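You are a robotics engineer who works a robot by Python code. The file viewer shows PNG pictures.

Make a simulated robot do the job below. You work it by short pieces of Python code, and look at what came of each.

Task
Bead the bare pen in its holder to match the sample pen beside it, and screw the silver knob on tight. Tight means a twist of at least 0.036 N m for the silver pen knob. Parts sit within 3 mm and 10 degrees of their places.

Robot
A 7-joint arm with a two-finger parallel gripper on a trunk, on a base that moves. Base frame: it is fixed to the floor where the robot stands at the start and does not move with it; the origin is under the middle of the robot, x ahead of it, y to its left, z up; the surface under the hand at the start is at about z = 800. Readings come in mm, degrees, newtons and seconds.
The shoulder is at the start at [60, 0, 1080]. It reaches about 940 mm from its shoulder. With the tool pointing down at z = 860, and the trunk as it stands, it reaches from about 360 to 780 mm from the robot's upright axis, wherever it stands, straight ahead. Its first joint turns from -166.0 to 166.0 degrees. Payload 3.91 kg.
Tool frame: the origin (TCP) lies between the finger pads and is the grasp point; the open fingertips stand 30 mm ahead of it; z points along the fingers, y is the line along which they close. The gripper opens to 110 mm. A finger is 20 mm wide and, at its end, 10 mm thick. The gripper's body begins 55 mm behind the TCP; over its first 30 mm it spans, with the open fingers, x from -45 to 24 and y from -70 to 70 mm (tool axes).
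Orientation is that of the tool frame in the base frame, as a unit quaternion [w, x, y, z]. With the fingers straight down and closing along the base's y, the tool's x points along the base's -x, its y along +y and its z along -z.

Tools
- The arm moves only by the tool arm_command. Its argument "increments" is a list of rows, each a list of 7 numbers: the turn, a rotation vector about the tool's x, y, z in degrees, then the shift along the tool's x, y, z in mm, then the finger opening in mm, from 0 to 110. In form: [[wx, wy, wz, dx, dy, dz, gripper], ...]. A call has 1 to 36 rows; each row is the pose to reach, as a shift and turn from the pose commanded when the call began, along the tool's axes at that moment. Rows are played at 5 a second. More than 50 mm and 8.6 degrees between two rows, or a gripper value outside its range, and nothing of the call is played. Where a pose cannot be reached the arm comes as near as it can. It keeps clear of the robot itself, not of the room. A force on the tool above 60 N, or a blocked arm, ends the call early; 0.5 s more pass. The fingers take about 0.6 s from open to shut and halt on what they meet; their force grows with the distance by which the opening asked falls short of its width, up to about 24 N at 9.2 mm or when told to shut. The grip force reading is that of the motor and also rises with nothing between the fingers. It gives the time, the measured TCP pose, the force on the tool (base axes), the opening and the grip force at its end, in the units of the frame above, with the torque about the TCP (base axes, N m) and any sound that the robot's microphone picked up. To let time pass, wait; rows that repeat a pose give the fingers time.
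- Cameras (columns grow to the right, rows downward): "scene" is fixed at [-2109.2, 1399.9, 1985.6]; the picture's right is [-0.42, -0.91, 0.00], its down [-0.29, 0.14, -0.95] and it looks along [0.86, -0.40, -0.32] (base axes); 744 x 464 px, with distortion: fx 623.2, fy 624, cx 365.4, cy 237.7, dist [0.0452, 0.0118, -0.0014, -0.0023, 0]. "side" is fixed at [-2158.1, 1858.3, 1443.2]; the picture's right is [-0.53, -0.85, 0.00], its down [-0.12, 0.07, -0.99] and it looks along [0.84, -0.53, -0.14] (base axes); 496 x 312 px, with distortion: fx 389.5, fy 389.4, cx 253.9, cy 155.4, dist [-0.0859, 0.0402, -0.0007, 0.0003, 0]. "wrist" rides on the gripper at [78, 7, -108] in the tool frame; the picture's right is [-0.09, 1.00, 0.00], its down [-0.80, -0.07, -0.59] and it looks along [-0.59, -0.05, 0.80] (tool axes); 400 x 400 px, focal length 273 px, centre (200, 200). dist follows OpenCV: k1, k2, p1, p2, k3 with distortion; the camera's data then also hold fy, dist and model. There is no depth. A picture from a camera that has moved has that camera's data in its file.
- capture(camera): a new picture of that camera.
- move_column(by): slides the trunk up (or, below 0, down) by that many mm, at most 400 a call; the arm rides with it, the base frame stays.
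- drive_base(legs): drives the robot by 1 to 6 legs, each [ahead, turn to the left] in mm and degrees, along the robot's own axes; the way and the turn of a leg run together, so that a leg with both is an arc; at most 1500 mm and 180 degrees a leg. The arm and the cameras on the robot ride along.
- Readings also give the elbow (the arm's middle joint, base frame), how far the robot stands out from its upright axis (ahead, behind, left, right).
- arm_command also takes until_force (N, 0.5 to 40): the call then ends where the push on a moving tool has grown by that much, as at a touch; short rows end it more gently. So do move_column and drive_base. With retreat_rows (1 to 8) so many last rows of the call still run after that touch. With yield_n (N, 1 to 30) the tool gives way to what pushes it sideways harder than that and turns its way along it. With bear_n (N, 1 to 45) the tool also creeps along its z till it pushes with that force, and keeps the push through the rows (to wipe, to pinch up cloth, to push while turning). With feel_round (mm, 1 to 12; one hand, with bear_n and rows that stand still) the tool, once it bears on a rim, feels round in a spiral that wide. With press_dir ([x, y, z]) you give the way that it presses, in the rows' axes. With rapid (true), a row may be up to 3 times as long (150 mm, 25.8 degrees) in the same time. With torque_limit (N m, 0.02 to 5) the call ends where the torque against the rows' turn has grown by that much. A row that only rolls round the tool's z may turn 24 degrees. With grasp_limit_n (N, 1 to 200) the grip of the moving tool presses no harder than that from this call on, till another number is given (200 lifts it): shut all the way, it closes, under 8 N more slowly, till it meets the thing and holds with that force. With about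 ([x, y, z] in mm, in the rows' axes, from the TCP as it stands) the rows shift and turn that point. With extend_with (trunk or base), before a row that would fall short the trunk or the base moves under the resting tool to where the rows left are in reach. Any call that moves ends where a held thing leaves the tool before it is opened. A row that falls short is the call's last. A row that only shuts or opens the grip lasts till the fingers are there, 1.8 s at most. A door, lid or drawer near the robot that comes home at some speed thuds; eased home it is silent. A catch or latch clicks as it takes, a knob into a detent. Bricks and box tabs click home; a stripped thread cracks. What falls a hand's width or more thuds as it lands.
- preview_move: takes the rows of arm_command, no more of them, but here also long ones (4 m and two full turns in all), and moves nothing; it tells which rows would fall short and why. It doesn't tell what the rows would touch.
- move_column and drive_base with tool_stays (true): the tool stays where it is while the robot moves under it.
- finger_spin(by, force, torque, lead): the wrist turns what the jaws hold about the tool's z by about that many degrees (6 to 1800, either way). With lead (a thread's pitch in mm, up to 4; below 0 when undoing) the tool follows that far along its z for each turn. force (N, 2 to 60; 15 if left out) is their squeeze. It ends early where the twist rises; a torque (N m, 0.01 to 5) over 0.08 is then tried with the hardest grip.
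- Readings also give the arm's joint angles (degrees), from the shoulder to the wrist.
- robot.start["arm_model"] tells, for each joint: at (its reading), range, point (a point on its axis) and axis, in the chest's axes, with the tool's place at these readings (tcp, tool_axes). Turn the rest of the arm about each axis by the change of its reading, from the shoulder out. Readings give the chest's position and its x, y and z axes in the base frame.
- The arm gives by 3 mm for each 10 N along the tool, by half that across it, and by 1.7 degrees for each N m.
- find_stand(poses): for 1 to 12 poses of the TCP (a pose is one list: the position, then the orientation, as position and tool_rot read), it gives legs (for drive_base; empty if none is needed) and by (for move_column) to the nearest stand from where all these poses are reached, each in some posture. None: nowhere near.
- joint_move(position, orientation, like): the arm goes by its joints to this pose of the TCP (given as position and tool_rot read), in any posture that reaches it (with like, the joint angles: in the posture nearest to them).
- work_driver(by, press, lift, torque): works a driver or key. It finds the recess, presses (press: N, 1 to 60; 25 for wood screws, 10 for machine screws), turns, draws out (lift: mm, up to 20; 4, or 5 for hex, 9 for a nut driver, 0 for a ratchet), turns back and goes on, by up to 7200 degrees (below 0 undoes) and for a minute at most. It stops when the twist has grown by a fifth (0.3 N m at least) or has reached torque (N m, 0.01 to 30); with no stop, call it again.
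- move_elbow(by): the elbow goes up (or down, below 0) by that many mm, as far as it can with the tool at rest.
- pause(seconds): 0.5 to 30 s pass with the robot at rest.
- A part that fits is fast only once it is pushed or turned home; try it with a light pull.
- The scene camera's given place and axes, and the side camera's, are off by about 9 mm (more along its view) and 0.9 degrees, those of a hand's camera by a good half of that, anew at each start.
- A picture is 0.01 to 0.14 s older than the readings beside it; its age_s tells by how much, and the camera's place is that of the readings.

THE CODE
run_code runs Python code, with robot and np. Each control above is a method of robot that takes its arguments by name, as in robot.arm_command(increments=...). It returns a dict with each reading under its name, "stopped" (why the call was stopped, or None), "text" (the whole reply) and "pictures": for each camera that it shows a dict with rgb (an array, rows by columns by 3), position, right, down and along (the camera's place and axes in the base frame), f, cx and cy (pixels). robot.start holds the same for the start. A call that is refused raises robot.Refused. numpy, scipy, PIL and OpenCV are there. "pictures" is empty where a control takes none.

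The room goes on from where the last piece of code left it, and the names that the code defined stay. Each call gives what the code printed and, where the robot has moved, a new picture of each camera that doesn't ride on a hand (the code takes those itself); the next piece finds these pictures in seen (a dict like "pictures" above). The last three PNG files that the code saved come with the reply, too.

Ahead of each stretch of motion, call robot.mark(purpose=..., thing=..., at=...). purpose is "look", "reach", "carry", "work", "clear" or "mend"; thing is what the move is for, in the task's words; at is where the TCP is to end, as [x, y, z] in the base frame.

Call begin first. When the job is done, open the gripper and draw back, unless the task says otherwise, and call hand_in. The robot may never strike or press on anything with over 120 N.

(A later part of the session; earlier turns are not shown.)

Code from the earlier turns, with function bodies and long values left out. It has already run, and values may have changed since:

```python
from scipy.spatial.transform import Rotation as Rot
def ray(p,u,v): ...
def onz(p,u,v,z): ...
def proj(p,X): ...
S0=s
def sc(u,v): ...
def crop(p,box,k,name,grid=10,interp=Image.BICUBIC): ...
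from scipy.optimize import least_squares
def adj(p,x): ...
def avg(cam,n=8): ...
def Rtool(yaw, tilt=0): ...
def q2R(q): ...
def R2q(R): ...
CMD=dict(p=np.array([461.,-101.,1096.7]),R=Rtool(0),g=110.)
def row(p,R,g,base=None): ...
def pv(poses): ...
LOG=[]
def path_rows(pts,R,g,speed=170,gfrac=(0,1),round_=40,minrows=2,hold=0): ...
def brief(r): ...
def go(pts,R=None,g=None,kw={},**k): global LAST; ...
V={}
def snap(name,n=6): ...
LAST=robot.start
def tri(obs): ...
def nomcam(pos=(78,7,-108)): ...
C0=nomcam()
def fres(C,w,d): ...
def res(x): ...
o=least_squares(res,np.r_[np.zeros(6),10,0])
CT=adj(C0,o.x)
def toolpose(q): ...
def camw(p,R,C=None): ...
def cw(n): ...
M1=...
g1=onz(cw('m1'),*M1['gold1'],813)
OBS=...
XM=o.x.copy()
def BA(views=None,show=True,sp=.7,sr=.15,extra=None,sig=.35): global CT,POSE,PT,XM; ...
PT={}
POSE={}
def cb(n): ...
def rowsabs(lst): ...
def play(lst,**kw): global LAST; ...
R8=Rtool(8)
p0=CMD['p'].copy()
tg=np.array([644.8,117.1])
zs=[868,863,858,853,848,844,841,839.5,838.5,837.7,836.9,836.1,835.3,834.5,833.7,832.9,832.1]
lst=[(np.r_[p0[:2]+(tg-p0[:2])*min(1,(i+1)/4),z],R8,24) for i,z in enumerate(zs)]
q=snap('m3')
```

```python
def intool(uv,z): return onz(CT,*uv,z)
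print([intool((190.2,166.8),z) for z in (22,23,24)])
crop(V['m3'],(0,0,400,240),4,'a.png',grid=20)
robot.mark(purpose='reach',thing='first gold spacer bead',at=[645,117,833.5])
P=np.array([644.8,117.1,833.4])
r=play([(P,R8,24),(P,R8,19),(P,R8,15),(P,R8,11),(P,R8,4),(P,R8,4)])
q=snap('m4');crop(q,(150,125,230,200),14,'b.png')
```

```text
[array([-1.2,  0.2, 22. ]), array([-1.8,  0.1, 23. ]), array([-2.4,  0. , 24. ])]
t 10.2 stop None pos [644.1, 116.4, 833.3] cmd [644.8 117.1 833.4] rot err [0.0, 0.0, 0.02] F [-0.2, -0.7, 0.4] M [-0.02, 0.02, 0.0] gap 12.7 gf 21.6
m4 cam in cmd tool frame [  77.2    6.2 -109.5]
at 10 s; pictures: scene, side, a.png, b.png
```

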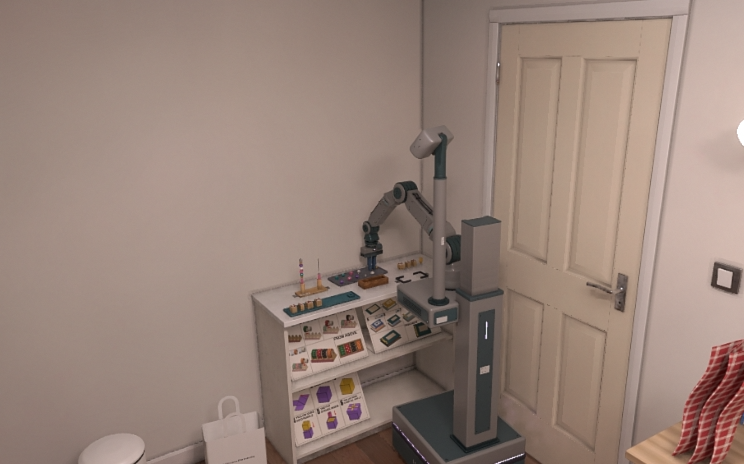

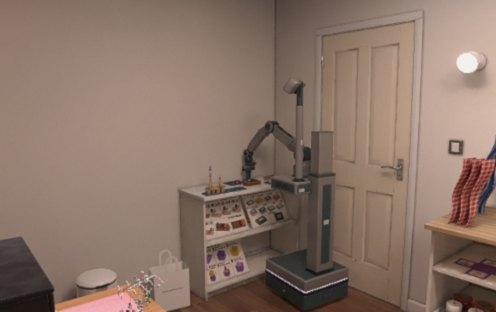

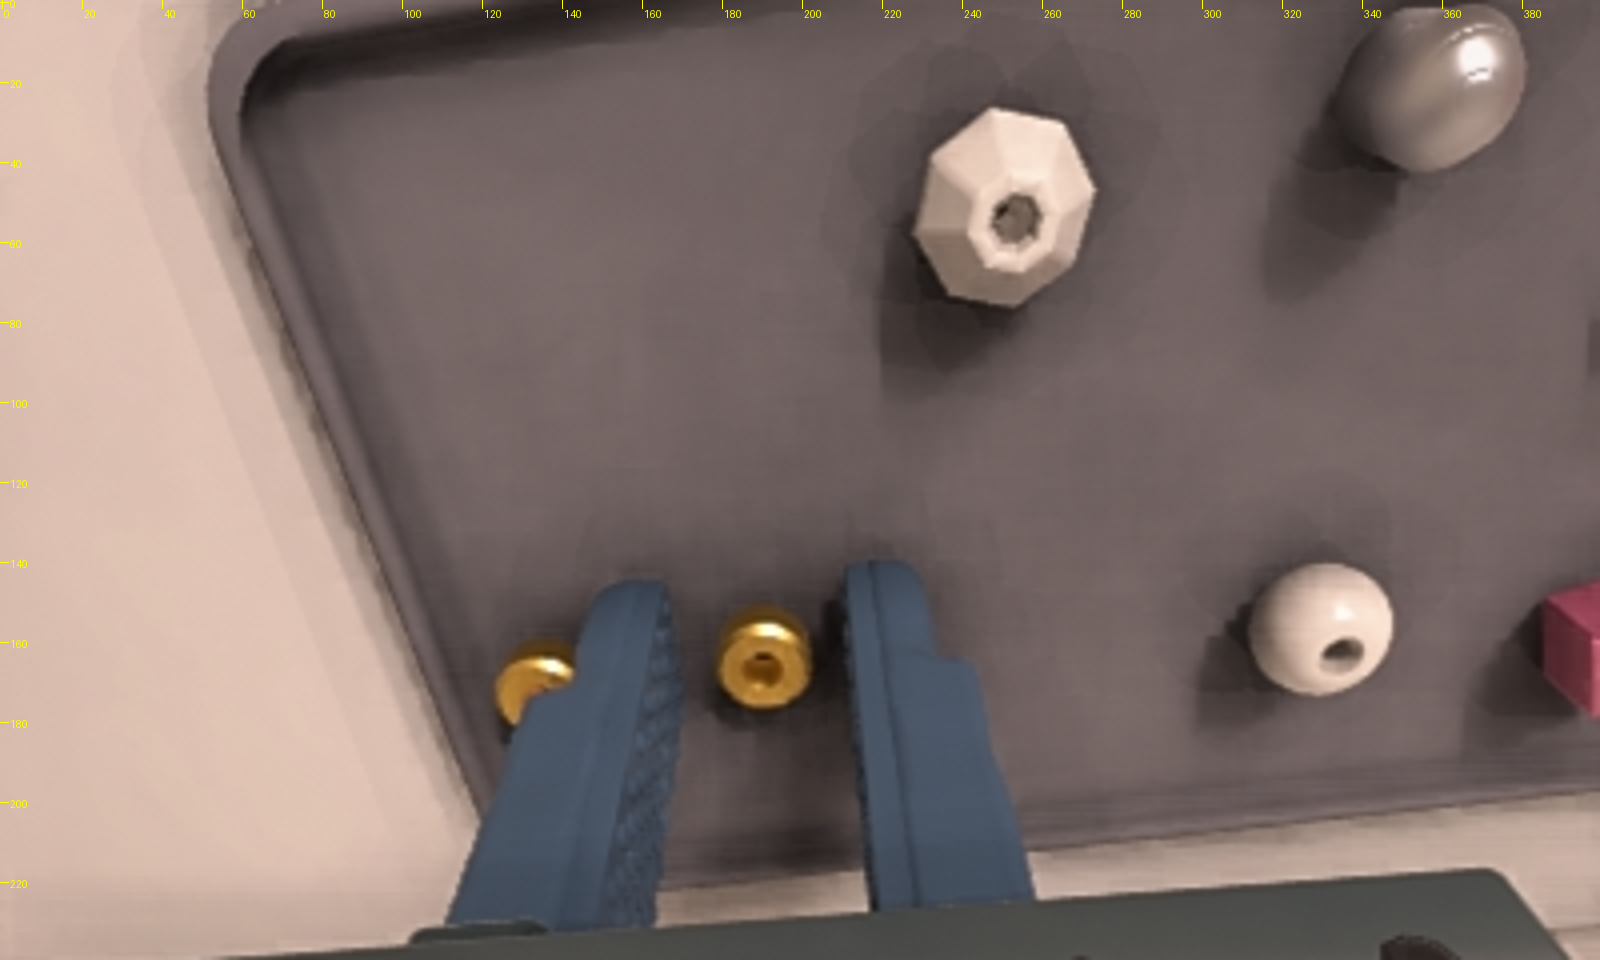

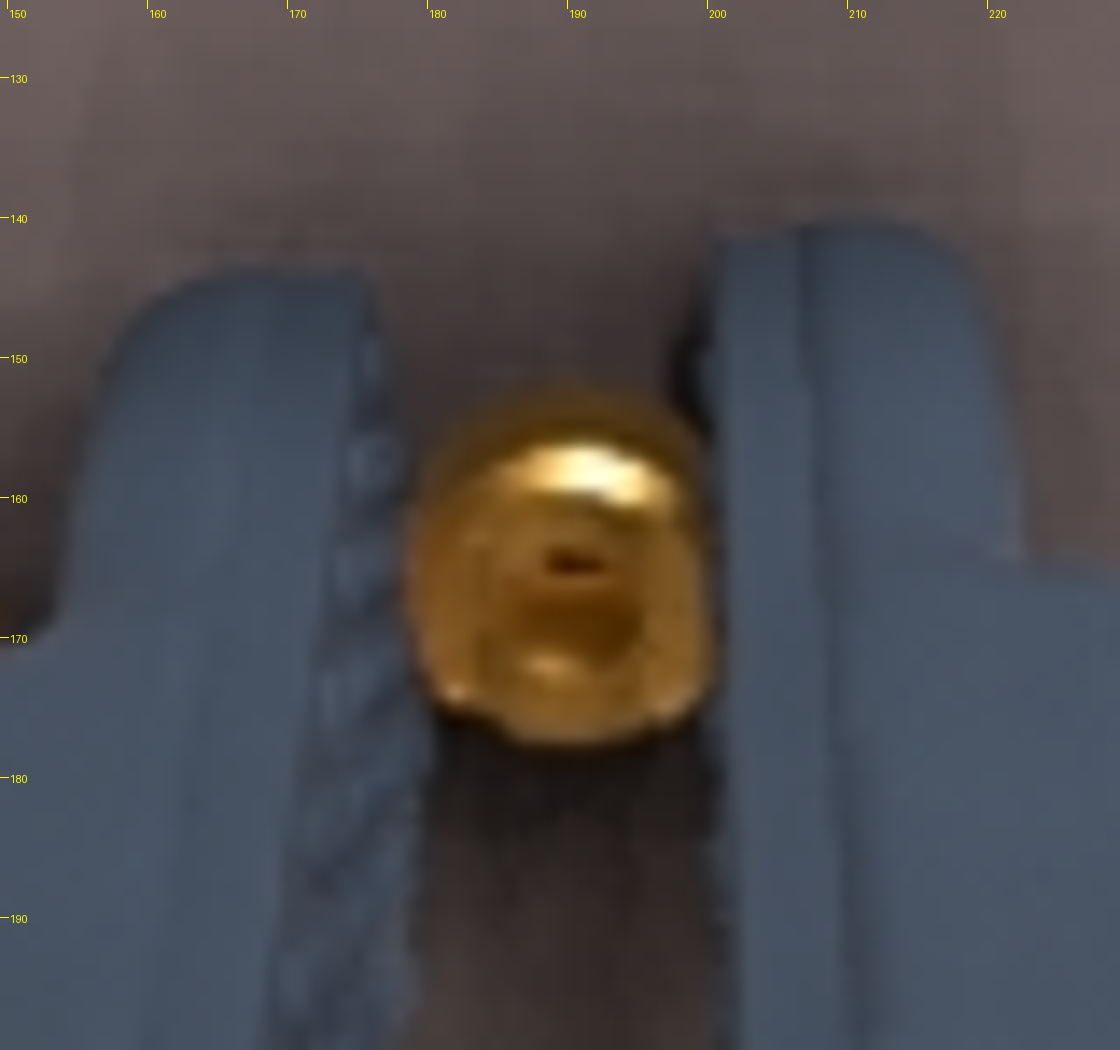

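```python
OBS['m3']=dict(wfac=(253.2,54),wround=(334.6,161.9),gold1=(190.2,166.8))
V['m3']['cmd']['p']=np.array([644.8,117.1,832.8])
BA()
c3=[((371.8,272),PT['wfac']-[0,0,8]),((358.3,270.5),PT['wround']-[0,0,8]),((350.4,272.5),PT['pinkcube']-[0,0,7]),((371,268.5),PT['gold1']-[0,0,3]),((376,266.8),PT['gold2']-[0,0,3]),((415,226.3),[460.9,-40.4,1066.7]),
    ((342.6,274.6),onz(cb('m1'),*M1['tealround'],812)),((336.2,277.3),onz(cb('m1'),*M1['tealcube'],811)),((348.8,277.7),onz(cb('m1'),*M1['pinkround'],812)),((356.4,275.7),onz(cb('m1'),*M1['pfac'],812))]
def res(x):
    q=adj(S0,x);return np.r_[np.ravel([proj(q,X)-a for a,X in c3])/.4,x[:3]/.9,x[3:6]/9]
o=least_squares(res,np.zeros(6));print(o.x,o.fun);SC=adj(S0,o.x)
for z in (808,812):
    b=onz(SC,319.2,288,z);s_=onz(SC,302.2,292,z);print(b,s_)
    for zz in (885,890,960,965,980): print(zz,proj(SC,[*b[:2],zz]),proj(SC,[*s_[:2],zz]))
```

```text
mount [-0.47, -0.43, -0.01, -2.26, 4.03, -4.09, 9.62, 0.9] cost 13.8
start pose [ 461.1 -101.2 1097.5] -cmd [ 0.1 -0.2  0.8] rot-cmd [-0.12, -0.02, -0.07] worst knobc 0.2
m1 pose [554.7 111.2 985.8] -cmd [-0.3  1.2  0.8] rot-cmd [-0.11, 0.15, 0.04] worst knobc 0.6
m2 pose [643.9 116.3 872.1] -cmd [ 2.  -0.2  0.1] rot-cmd [0.01, 0.02, 0.02] worst knobc 0.3
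m3 pose [644.6 116.6 834. ] -cmd [-0.2 -0.5  1.2] rot-cmd [0.07, -0.03, -0.02] worst wround 0.2
   wfac [586.5 141.5 819.7]
   wround [635.9 193.9 818.4]
   knobc [573.4 183.6 813.2]
   pinkcube [635.5 236.9 818.5]
   gold1 [646.6 117.  810.5]
   gold2 [654.4  84.9 808.7]
   pc_a [627.8 241.  816.8]
   pc_b [640.4 247.6 816.2]
   pc_c [644.8 233.7 818.2]
   pc_d [626.8 240.2 805.3]
[ 0.8 -0.9  0.2  2.8 -1.5  3. ] [-0.6  0.6 -0.1  1.5  0.7 -0.4 -0.3 -0.2 -0.6  1.1 -0.  -0.5  0.  -1.
  0.1 -0.7  0.5 -0.2  0.2 -0.3  0.8 -1.   0.2  0.3 -0.2  0.3]
[526.4 450.7 808. ] [518.3 540.2 808. ]
885 [318.5 273.1] [301.4 277. ]
890 [318.5 272.2] [301.3 276. ]
960 [317.9 258.5] [300.6 262.1]
965 [317.8 257.5] [300.5 261.1]
980 [317.7 254.5] [300.3 258.1]
[517.4 453.9 812. ] [509.4 543.1 812. ]
885 [318.6 273.9] [301.4 277.7]
890 [318.5 272.9] [301.4 276.7]
960 [317.9 259.2] [300.6 262.8]
965 [317.8 258.2] [300.5 261.8]
980 [317.7 255.2] [300.4 258.8]
at 10 s; pictures: none, as the robot has not moved
```

```python
robot.mark(purpose='carry',thing='first gold spacer bead onto the bare pen',at=[520,453,1005])
r=go([[640,120,900],[560,290,1020],[503,390,1030]],R8,4,speed=190,round_=60)
q=snap('p1',8);crop(q,(0,0,400,240),4,'a.png',grid=20)
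print(proj(cw('p1'),[520,453,965]),proj(cw('p1'),[512,542,985]))
```

```text
t 13.5 stop None pos [501.7, 389.9, 1028.9] cmd [ 503.  390. 1030.] rot err [0.0, 0.0, -0.09] F [-0.7, -0.2, 0.5] M [0.01, -0.02, 0.04] gap 12.7 gf 21.6
p1 cam in cmd tool frame [  77.5    6.7 -106.5]
[276.5 160.2] [417.9 169.4]
at 14 s; pictures: scene, side, a.png
```

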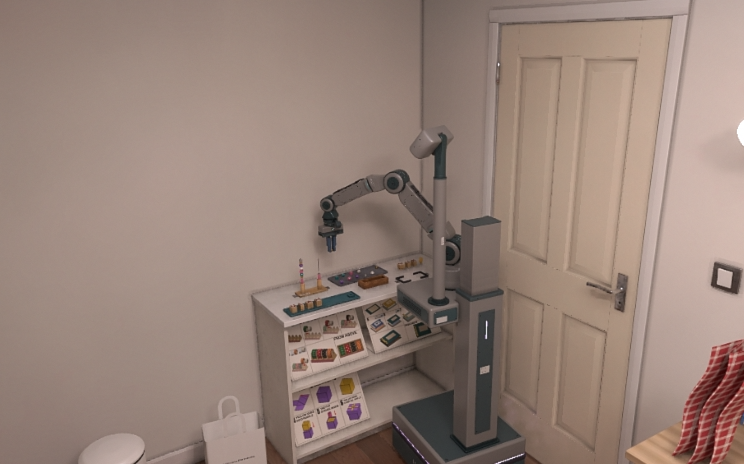

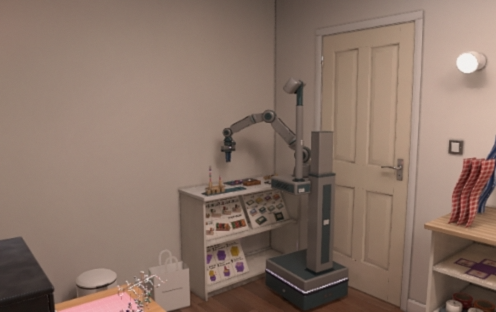

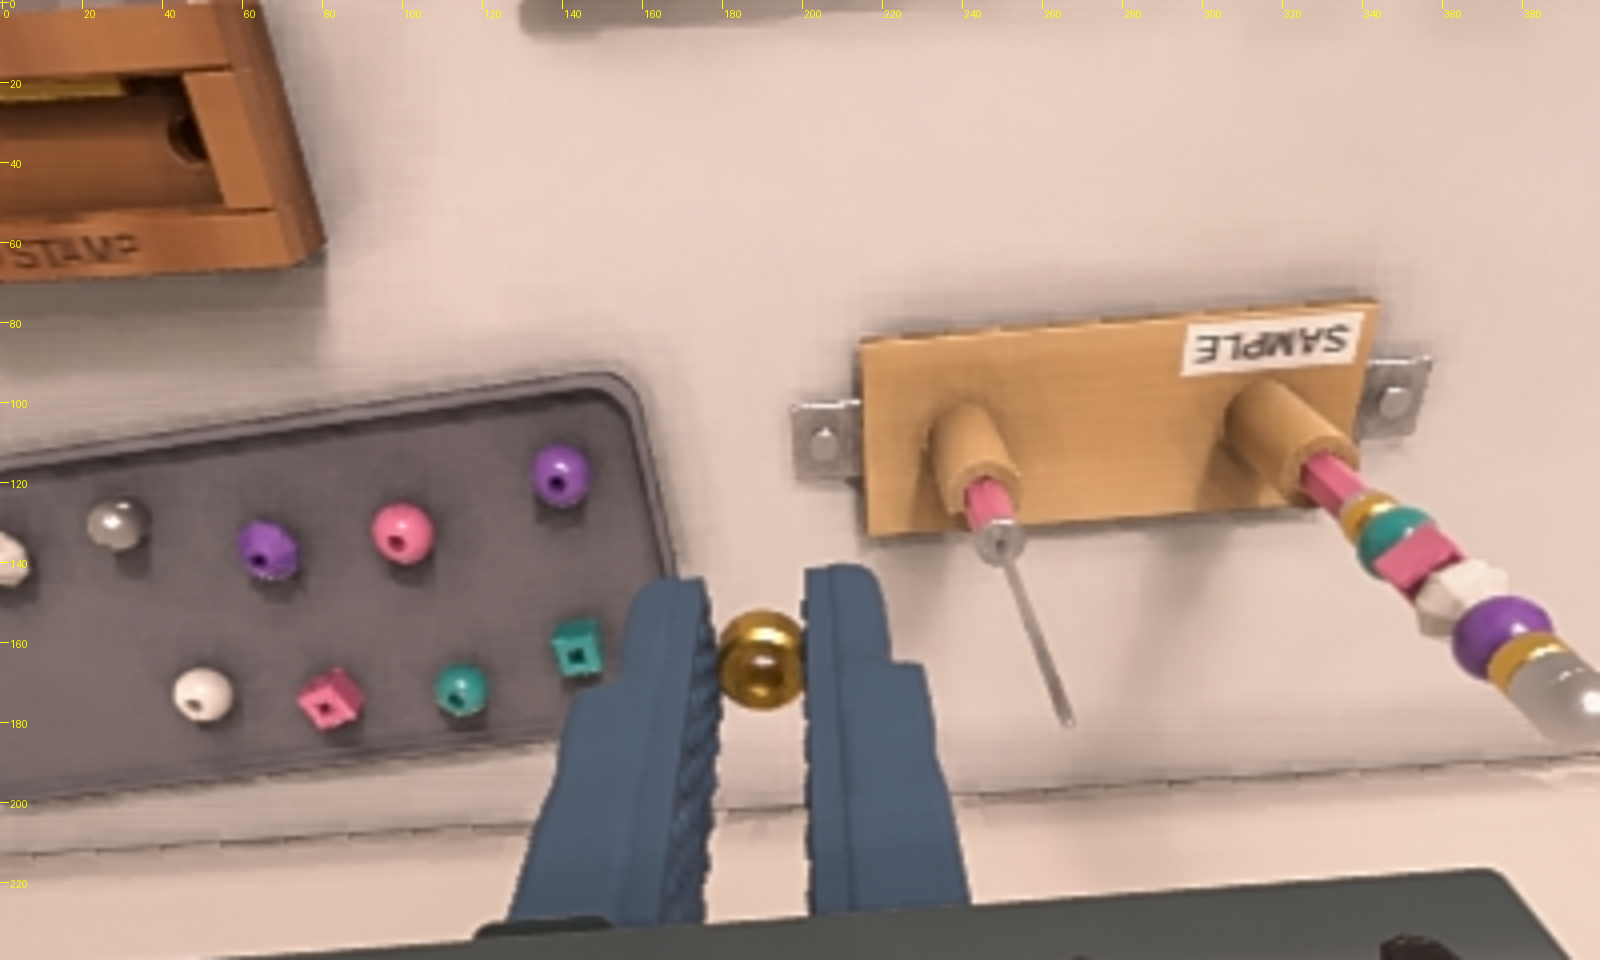

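```python
crop(V['p1'],(290,70,400,195),10,'a.png')
crop(V['p1'],(170,78,290,190),10,'b.png')
crop(V['p1'],(10,100,170,195),9,'c.png')
```

```text
at 14 s; pictures: a.png, b.png, c.png
```

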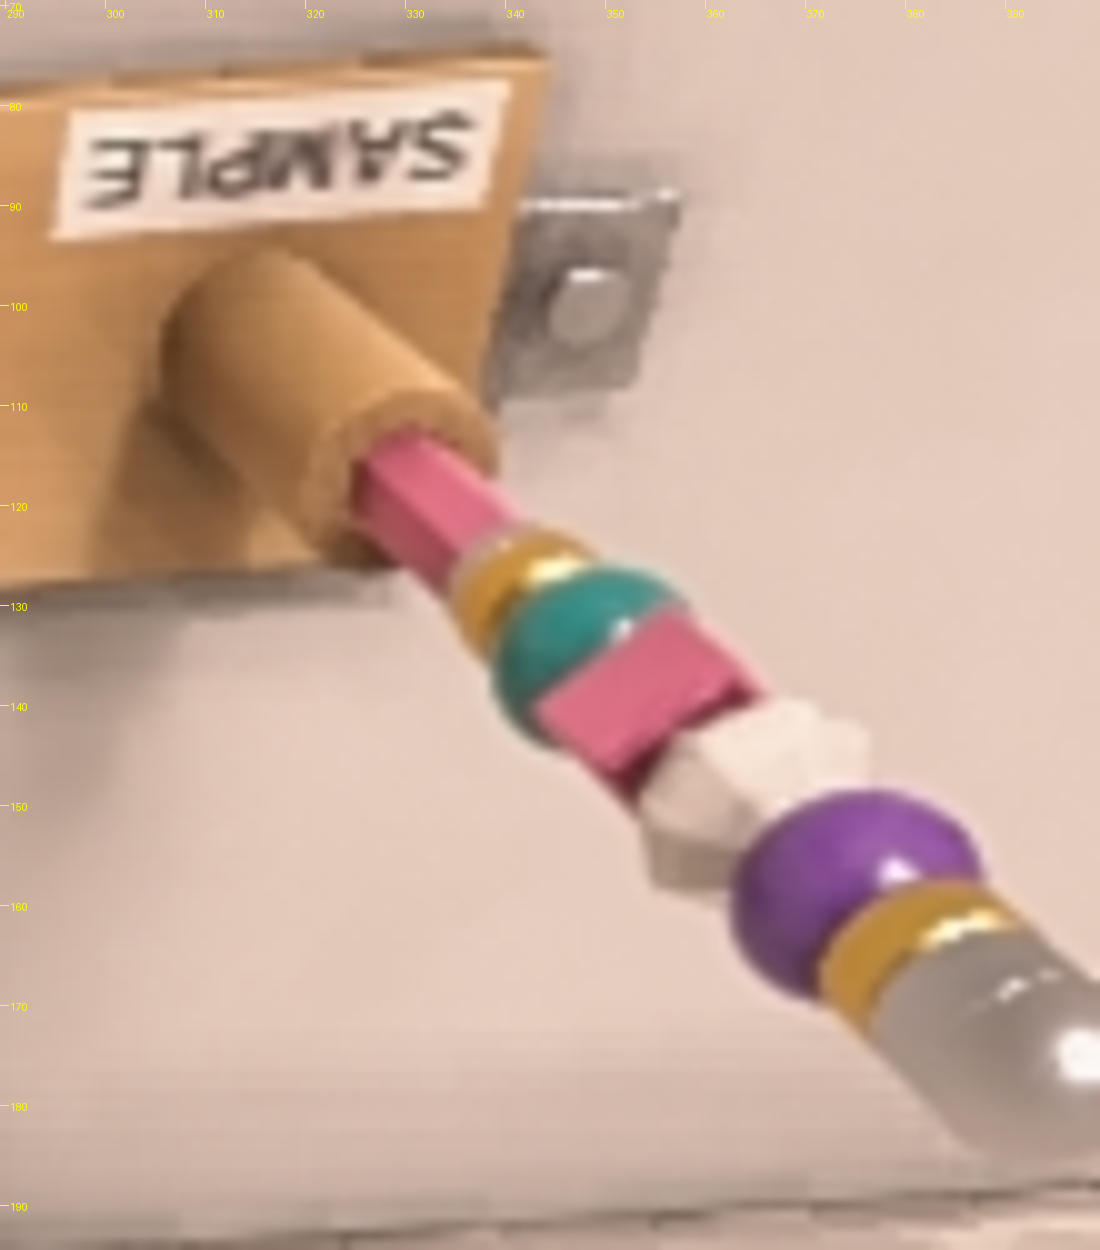

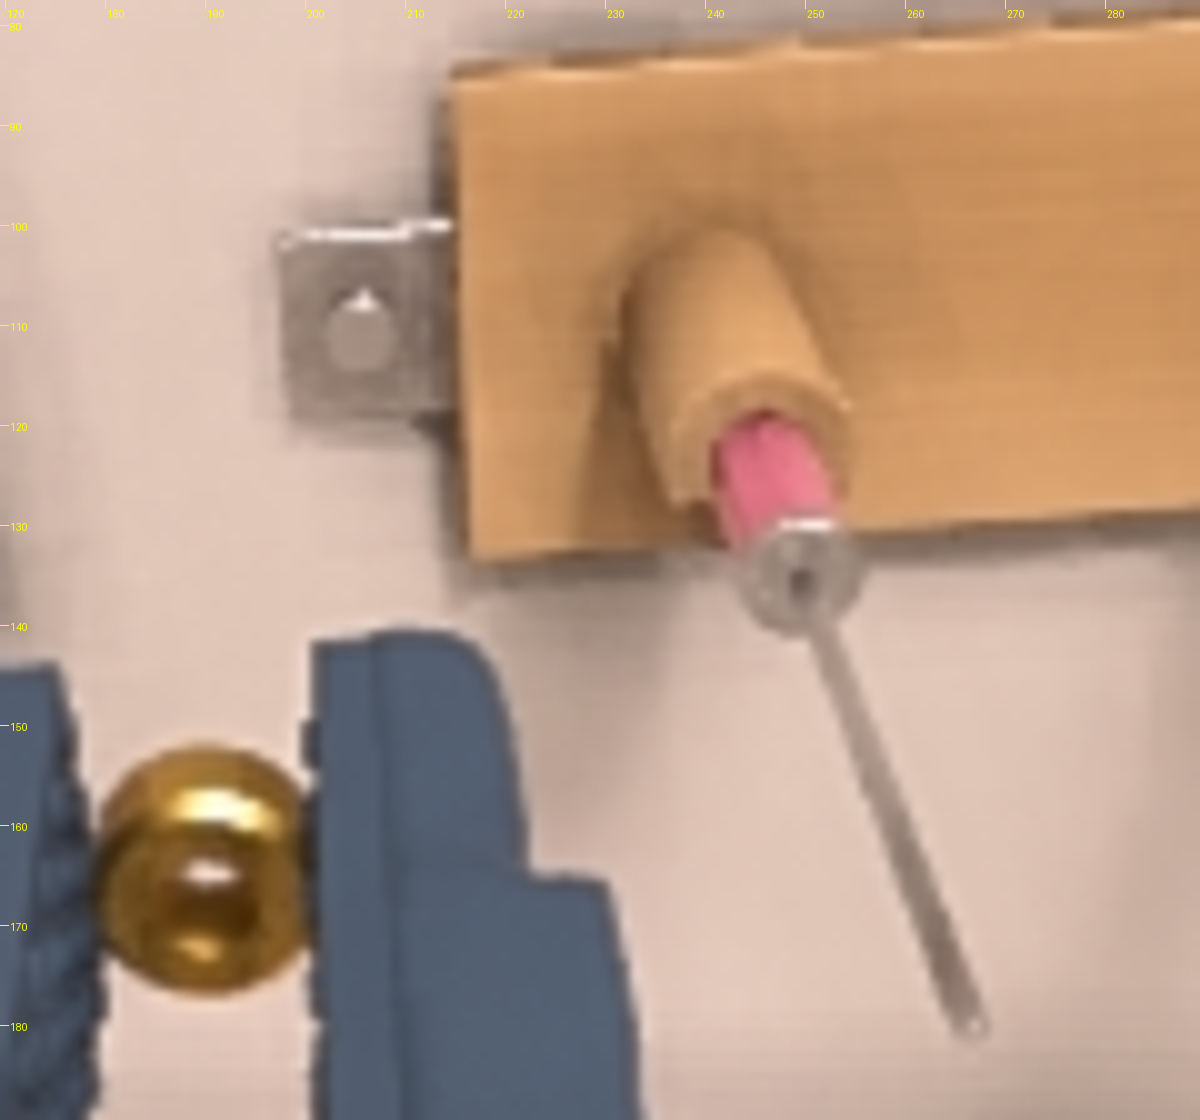

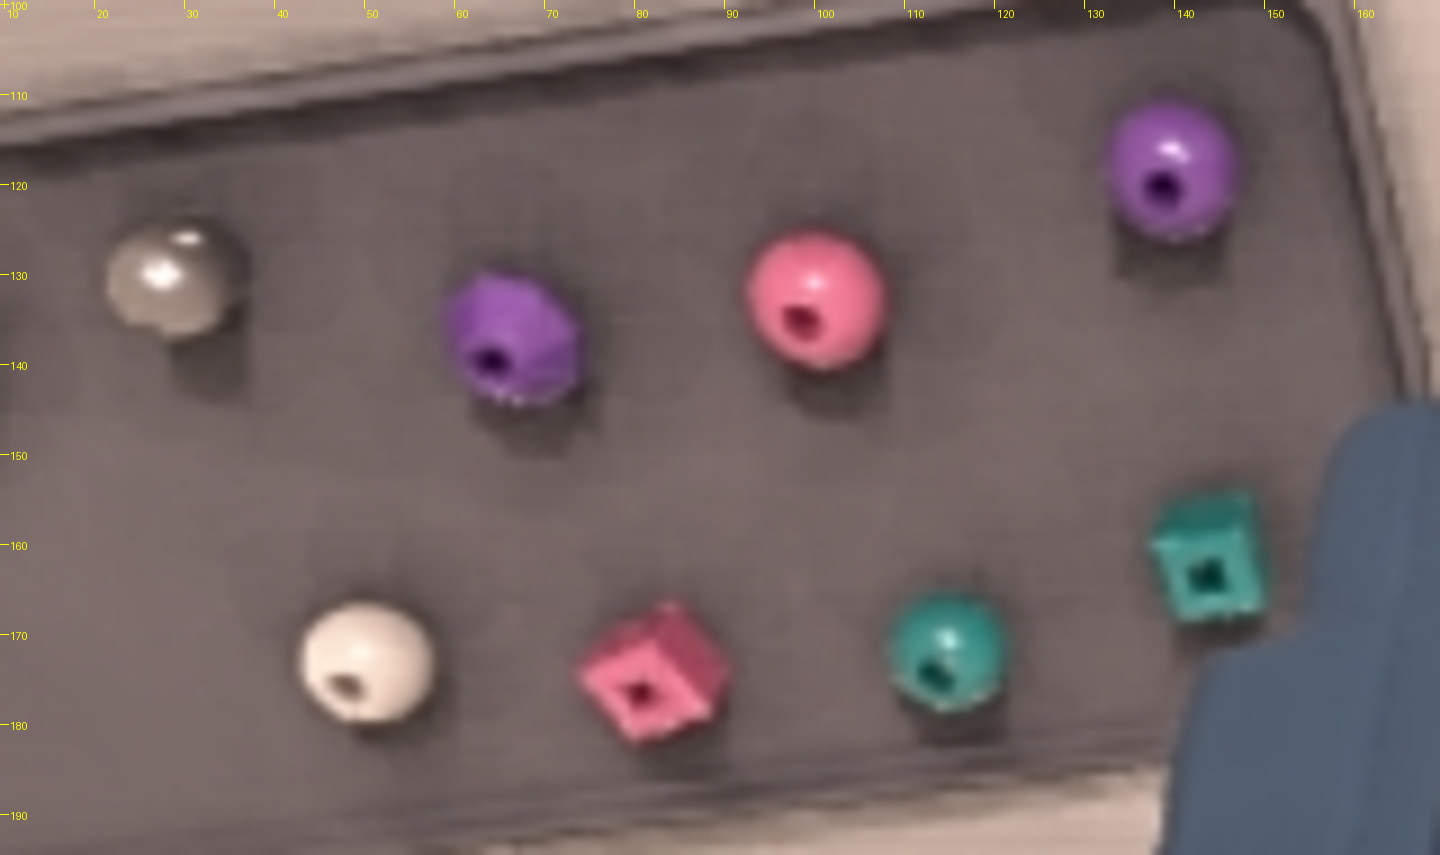

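```python
OBS['m1'].update(pfac=(303.6,123),pinkround=(346.7,117.9),tealround=(337.6,165.9),tealcube=(378.7,152.4))
OBS['p1']=dict(wround=(47.9,175.8),pinkcube=(80.8,176.4),tealround=(113.4,174.5),tealcube=(143.7,163.5),pfac=(64.2,139.5),pinkround=(98.6,135.1),purp=(138.8,120.3),
  tip=(266.3,179.6),collar=(249.5,135.2),scrA=(205.4,111.0),scrB=(348.3,100.2),lab1=(296.6,80.6),lab2=(340.5,77.4),lab3=(337.7,90),lab4=(294.5,93.4),plA=(214.6,85),plB=(216.6,133.4),plC=(344.5,75.6))
BA()
c=cb('p1')
for z in (804,808,812):
    b=onz(c,240.5,109,z);s_=onz(c,315,104,z);print(z,b,s_)
    for nm,uv in(('holder top',(245.5,123)),('collar',(249.5,135.2)),('tip',(266.3,179.6))):
        o_,d=ray(c,*uv);t=((b[:2]-o_[:2])@d[:2])/(d[:2]@d[:2]);print('  ',nm,o_+t*d)
print(onz(c,205.4,111,804),onz(c,348.3,100.2,804),onz(c,138.8,120.3,819))
```

```text
mount [-0.46, -0.43, -0.0, -2.26, 4.05, -4.1, 9.62, 0.9] cost 14.6
start pose [ 461.1 -101.2 1097.5] -cmd [ 0.1 -0.2  0.8] rot-cmd [-0.12, -0.02, -0.07] worst knobc 0.2
m1 pose [554.6 111.2 985.9] -cmd [-0.4  1.2  0.9] rot-cmd [-0.09, 0.15, 0.07] worst knobc 0.6
m2 pose [644.  116.4 871.9] -cmd [ 2.  -0.1 -0.1] rot-cmd [-0.0, 0.02, -0.01] worst knobc 0.3
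m3 pose [644.7 116.7 834. ] -cmd [-0.1 -0.4  1.2] rot-cmd [0.07, -0.03, -0.03] worst wround 0.2
p1 pose [ 502.7  389.7 1029.1] -cmd [-0.3 -0.3 -0.9] rot-cmd [-0.03, 0.03, -0.04] worst tealcube 0.1
   wfac [586.6 141.6 819.4]
   wround [635.9 194.  818.4]
   knobc [573.5 183.8 812.8]
   pinkcube [636.3 238.  816.8]
   gold1 [646.6 117.  810.7]
   gold2 [654.2  85.  809. ]
   pc_a [628.1 241.6 816. ]
   pc_b [640.9 248.2 815.3]
   pc_c [645.3 234.3 817.3]
   pc_d [627.2 240.8 804.5]
   pfac [580.5 229.7 818.8]
   pinkround [572.9 273.8 818.3]
   tealround [629.9 284.4 818.8]
   tealcube [611.7 326.9 816.7]
804 [536.6 449.7 804. ] [526.3 540.4 804. ]
   holder top [536.8 449.3 849.7]
   collar [537.1 448.8 881.9]
   tip [537.1 448.8 964.8]
808 [535.3 449.  808. ] [525.1 538.6 808. ]
   holder top [535.5 448.6 853.2]
   collar [535.8 448.1 885. ]
   tip [535.8 448.1 966.9]
812 [534.  448.3 812. ] [523.9 536.9 812. ]
   holder top [534.2 447.9 856.6]
   collar [534.5 447.4 888.1]
   tip [534.5 447.4 969. ]
[541.1 406.4 804. ] [519.8 579.8 804. ] [551.1 325.8 819. ]
at 14 s; pictures: none, as the robot has not moved
```

```python
robot.mark(purpose='carry',thing='first gold spacer bead onto the bare pen',at=[534,448,1017])
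r=go([533.7,447.8,1018],R8,4,speed=120)
q=snap('p2',8);crop(q,(0,0,400,240),4,'a.png',grid=20);crop(q,(140,60,260,190),9,'b.png');crop(q,(235,40,375,170),8,'c.png')
print({k:proj(cw('p2'),X) for k,X in dict(tip=[535.5,448,967],collar=[535.5,448,885]).items()})
```

```text
t 14.9 stop None pos [534.1, 445.9, 1018.8] cmd [ 533.7  447.8 1018. ] rot err [0.0, 0.0, -0.09] F [-0.1, -0.1, -1.0] M [0.0, 0.01, -0.01] gap 12.7 gf 21.7
p2 cam in cmd tool frame [  78.9    6.9 -109.6]
{'tip': array([191.8, 144.8]), 'collar': array([193. , 104.4])}
at 15 s; pictures: scene, side, a.png, b.png, c.png
```

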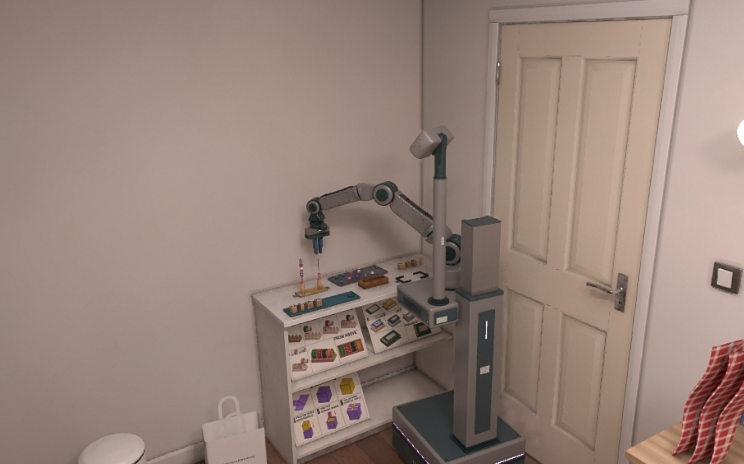

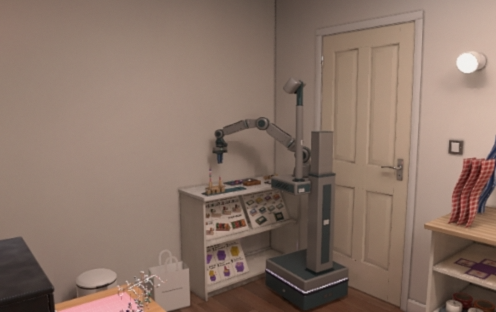

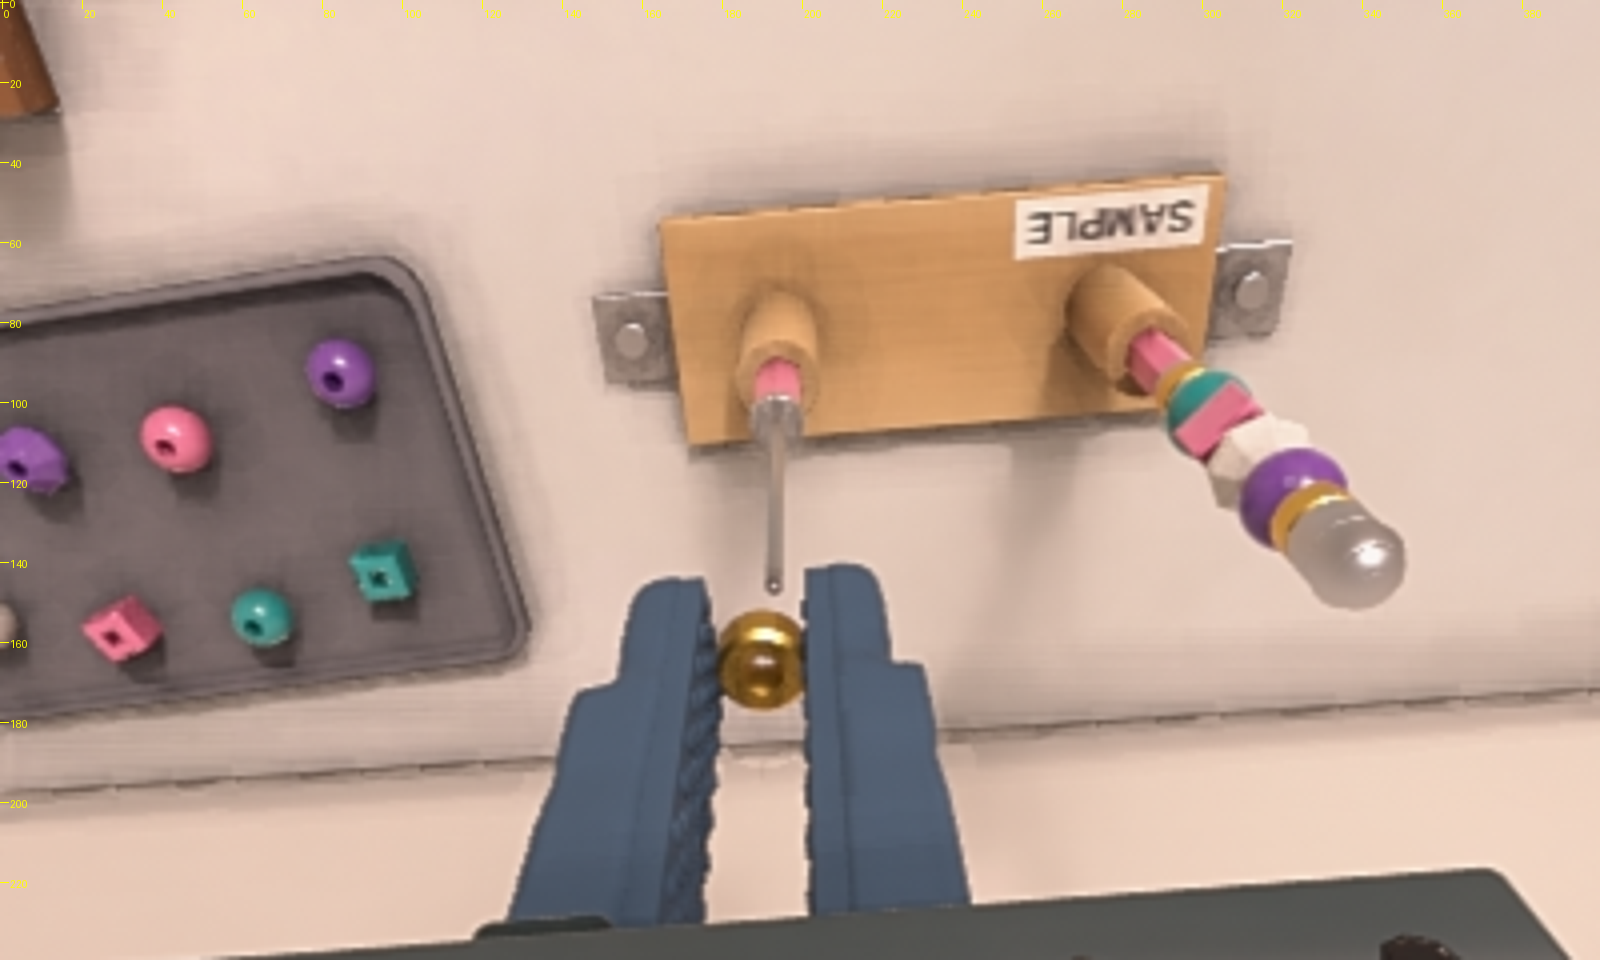

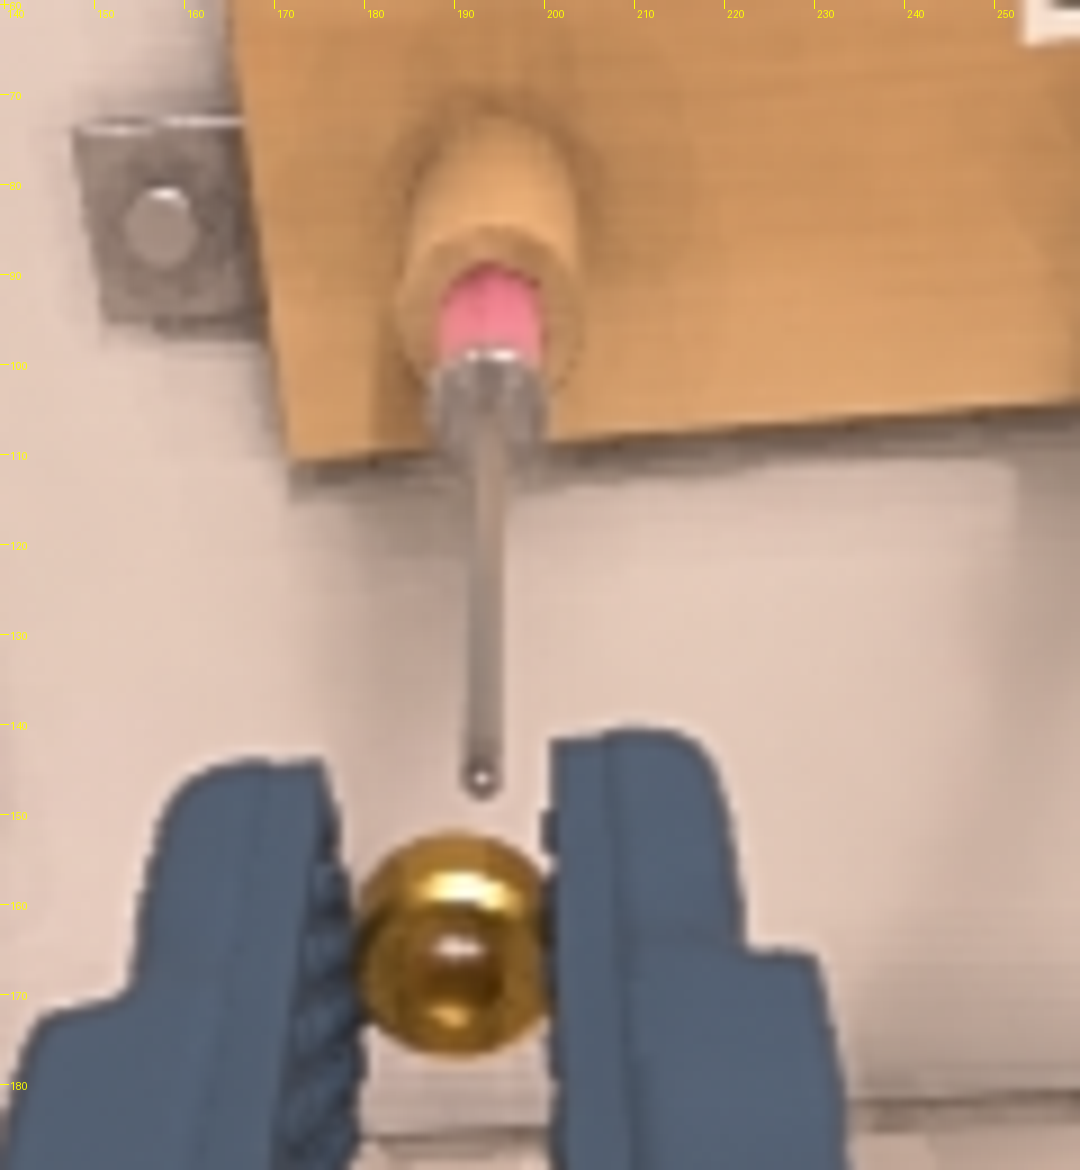

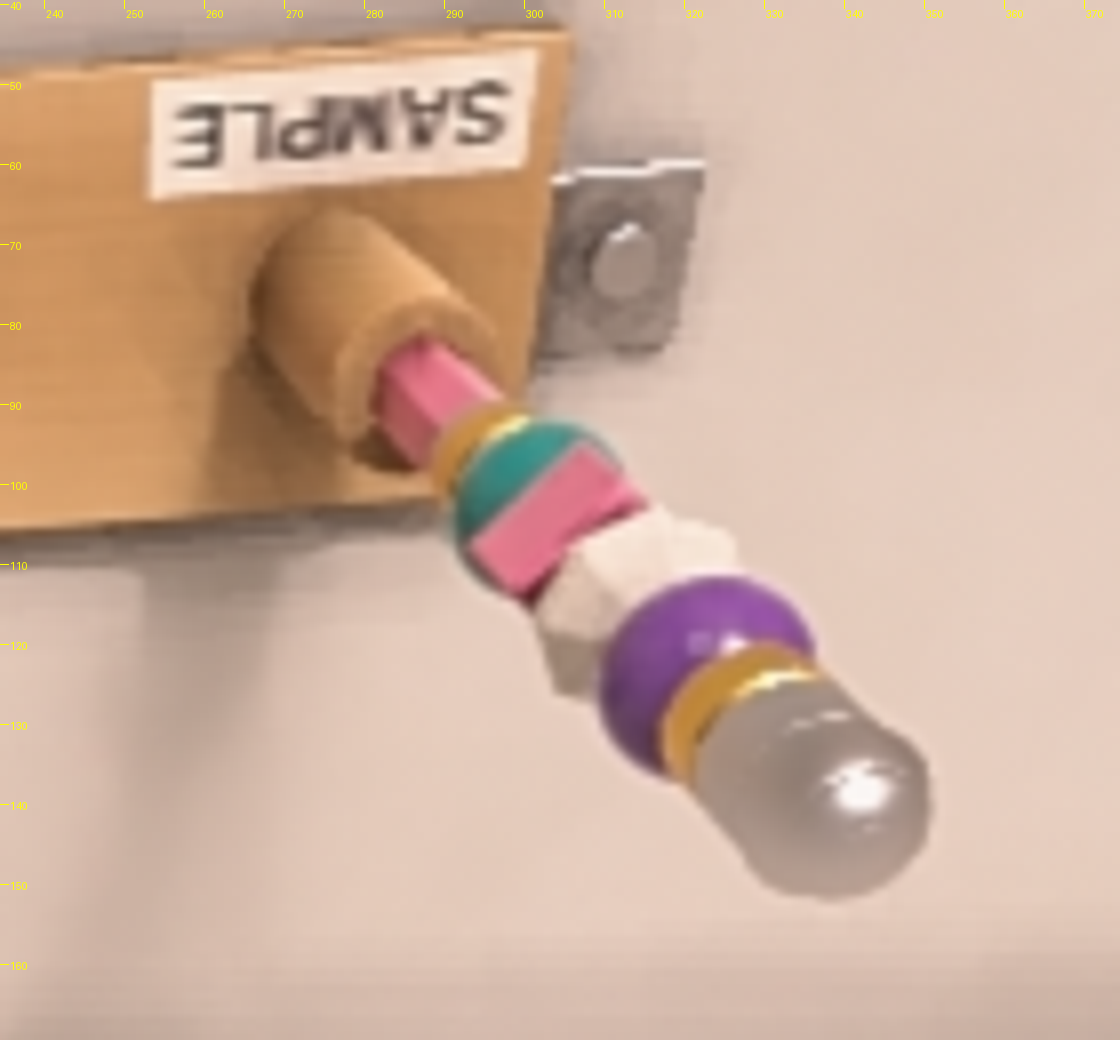

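```python
def dark(q,uv,r=3.0):
    g=q['f32'].max(2);u,v=uv
    for _ in range(4):
        yy,xx=np.mgrid[0:400,0:400];m=(xx-u)**2+(yy-v)**2<=r*r;ring=((xx-u)**2+(yy-v)**2<=(r+1.2)**2)&~m
        w=np.clip(np.median(g[ring])*.9-g,0,None)*m;u,v=(w*xx).sum()/w.sum(),(w*yy).sum()/w.sum()
    return (round(float(u),2),round(float(v),2))
OBS['p2']=dict(tip=(193.1,146.0),collar=(193.6,104.6),scrA=(157.4,84.8),scrB=(312.4,72.4),lab1=(253.5,49.6),lab2=(301.7,45.5),lab3=(299.9,60),lab4=(253.3,64.3),plA=(164.6,54.3),plB=(171.7,110.9),plC=(306,43.2))
for k,uv in dict(purp=(82.4,94.3),pinkround=(40.6,110.6),tealcube=(94.2,143.8),tealround=(62.6,156),pinkcube=(27.5,158.4)).items():
    OBS['p2'][k]=dark(V['p2'],uv);print(k,uv,OBS['p2'][k],OBS['p1'][k],dark(V['p1'],OBS['p1'][k]))
def ex(P,T,C):
    r=list((P['tip'][:2]-P['collar'][:2])/.4)
    zs=np.array([P[k][2] for k in('lab1','lab2','lab3','lab4','plB')]);r+=list((zs-zs.mean())/.3)
    r.append((P['scrA'][2]-P['scrB'][2])/.3)
    zs=np.array([P[k][2] for k in('wround','tealround','pinkround','purp')]);r+=list((zs-zs.mean())/.3)
    r.append((P['gold1'][2]-P['gold2'][2])/.3)
    return r
BA(extra=ex)
p,R=POSE['p2'];print('tip in tool',R.inv().apply(PT['tip']-p),'collar',R.inv().apply(PT['collar']-p))
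print('ring',[intool((190.3,167.5),z) for z in (23,24,25)],[intool((190.2,164.3),z) for z in (26,27,28)])
```

```text
purp (82.4, 94.3) (82.77, 94.83) (138.8, 120.3) (138.76, 120.53)
pinkround (40.6, 110.6) (40.82, 111.27) (98.6, 135.1) (98.58, 135.22)
tealcube (94.2, 143.8) (94.12, 144.34) (143.7, 163.5) (143.75, 163.62)
tealround (62.6, 156) (62.81, 156.44) (113.4, 174.5) (113.4, 174.73)
pinkcube (27.5, 158.4) (27.67, 158.96) (80.8, 176.4) (80.77, 176.68)
mount [-0.47, -0.44, -0.0, -2.25, 4.04, -4.07, 9.62, 0.9] cost 19.0
start pose [ 461.1 -101.2 1097.5] -cmd [ 0.1 -0.2  0.8] rot-cmd [-0.12, -0.02, -0.07] worst knobc 0.2
m1 pose [554.6 111.2 985.9] -cmd [-0.4  1.2  0.9] rot-cmd [-0.09, 0.14, 0.07] worst knobc 0.6
m2 pose [644.  116.4 872. ] -cmd [ 2.1 -0.2 -0. ] rot-cmd [-0.0, 0.02, -0.02] worst knobc 0.3
m3 pose [644.7 116.7 833.9] -cmd [-0.1 -0.4  1.1] rot-cmd [0.07, -0.03, -0.04] worst wround 0.2
p1 pose [ 502.8  389.9 1029.2] -cmd [-0.2 -0.1 -0.8] rot-cmd [-0.05, 0.05, -0.01] worst lab4 0.3
p2 pose [ 533.4  446.9 1018.7] -cmd [-0.3 -0.9  0.7] rot-cmd [0.04, -0.03, -0.04] worst collar 0.3
   wfac [586.7 141.6 819.4]
   wround [636.1 194.1 818.3]
   knobc [573.6 183.9 812.7]
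   pinkcube [636.5 238.1 816.7]
   gold1 [647. 117. 810.]
   gold2 [653.8  85.2 810. ]
   pc_a [628.3 241.7 815.9]
   pc_b [641.  248.3 815.2]
   pc_c [645.4 234.4 817.2]
   pc_d [627.3 240.9 804.4]
   pfac [580.6 229.9 818.7]
   pinkround [572.9 273.9 818.2]
   tealround [630.2 284.6 818.3]
   tealcube [611.8 327.  816.8]
   purp [551.7 325.8 818.2]
   tip [536.5 448.7 966. ]
   collar [536.4 448.6 883.2]
   scrA [541.4 406.7 803.1]
   scrB [520.  580.3 803.1]
   lab1 [500.4 510.3 805. ]
   lab2 [494.3 560.4 805. ]
   lab3 [508.2 562.1 805. ]
   lab4 [514.7 512.  804.9]
   plA [510.1 415.6 802.4]
   plB [569.7 422.9 805. ]
   plC [491.9 563.5 806.7]
tip in tool [-3.2  1.3 52.6] collar [ -3.1   1.2 135.5]
ring [array([-2.3,  0.1, 23. ]), array([-2.8,  0. , 24. ]), array([-3.4, -0.1, 25. ])] [array([-1.9,  0. , 26. ]), array([-2.4, -0. , 27. ]), array([-3. , -0.1, 28. ])]
at 15 s; pictures: none, as the robot has not moved
```

```python
robot.mark(purpose='carry',thing='first gold spacer bead onto the bare pen',at=[534,449,982])
p0=CMD['p'].copy();d=R8.apply([-0.6,1.3,0])
dz=[3,7,11,15,18,19.5,21,22,23,24,25,26.5,28,30,33,36]
r=play([(p0+d*min(1,(i+1)/3)-[0,0,z],R8,4) for i,z in enumerate(dz)],until_force=3)
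q=snap('p3',6);crop(q,(140,90,260,210),9,'b.png')
```

```text
t 18.6 stop None pos [533.8, 448.1, 981.8] cmd [534.1 449.2 982. ] rot err [0.0, 0.0, 0.02] F [0.3, -0.2, -0.4] M [0.03, -0.04, -0.02] gap 12.7 gf 21.6
p3 cam in cmd tool frame [  77.6    6.8 -109.8]
at 19 s; pictures: scene, side, b.png
```

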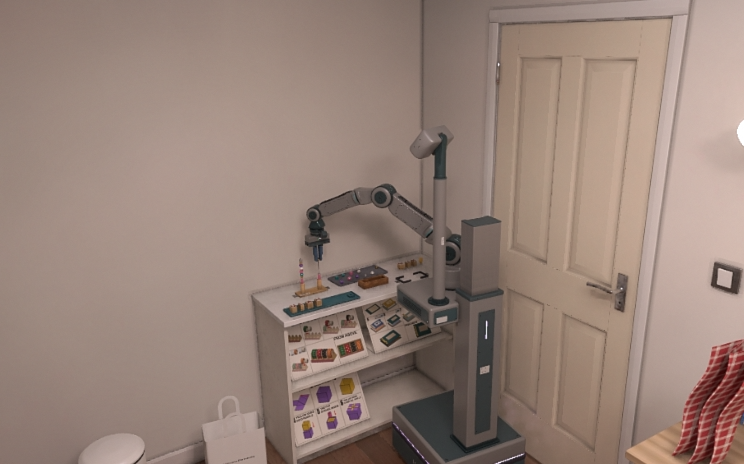

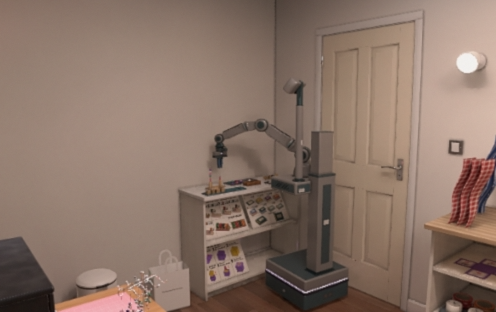

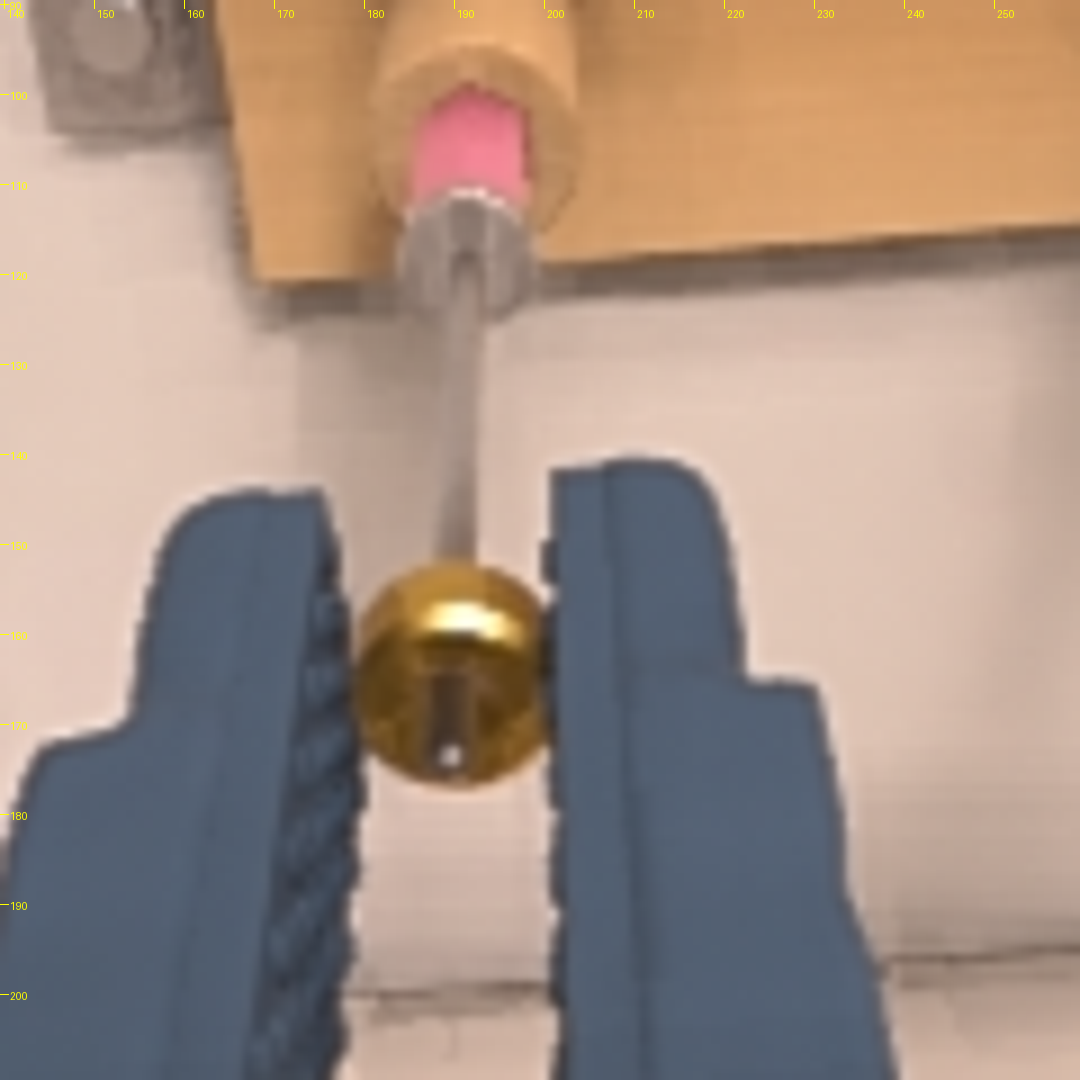

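```python
robot.mark(purpose='carry',thing='first gold spacer bead onto the bare pen',at=[534,449,918])
p0=CMD['p'].copy()
r=play([(np.r_[p0[:2],z],R8,4) for z in list(np.arange(977,925,-5))+[923,920,918]],until_force=4)
q=snap('p4',6);crop(q,(140,110,260,230),8,'b.png');crop(q,(0,0,400,240),4,'a.png',grid=20);crop(V['p3'],(0,0,400,240),4,'c.png',grid=20)
```

```text
t 21.8 stop None pos [533.7, 449.7, 920.2] cmd [534.1 449.2 918. ] rot err [0.0, 0.0, 0.02] F [0.1, 0.2, -0.8] M [0.0, 0.02, 0.01] gap 12.7 gf 21.7
p4 cam in cmd tool frame [  77.2    5.9 -107.8]
at 22 s; pictures: scene, side, b.png, a.png, c.png
```

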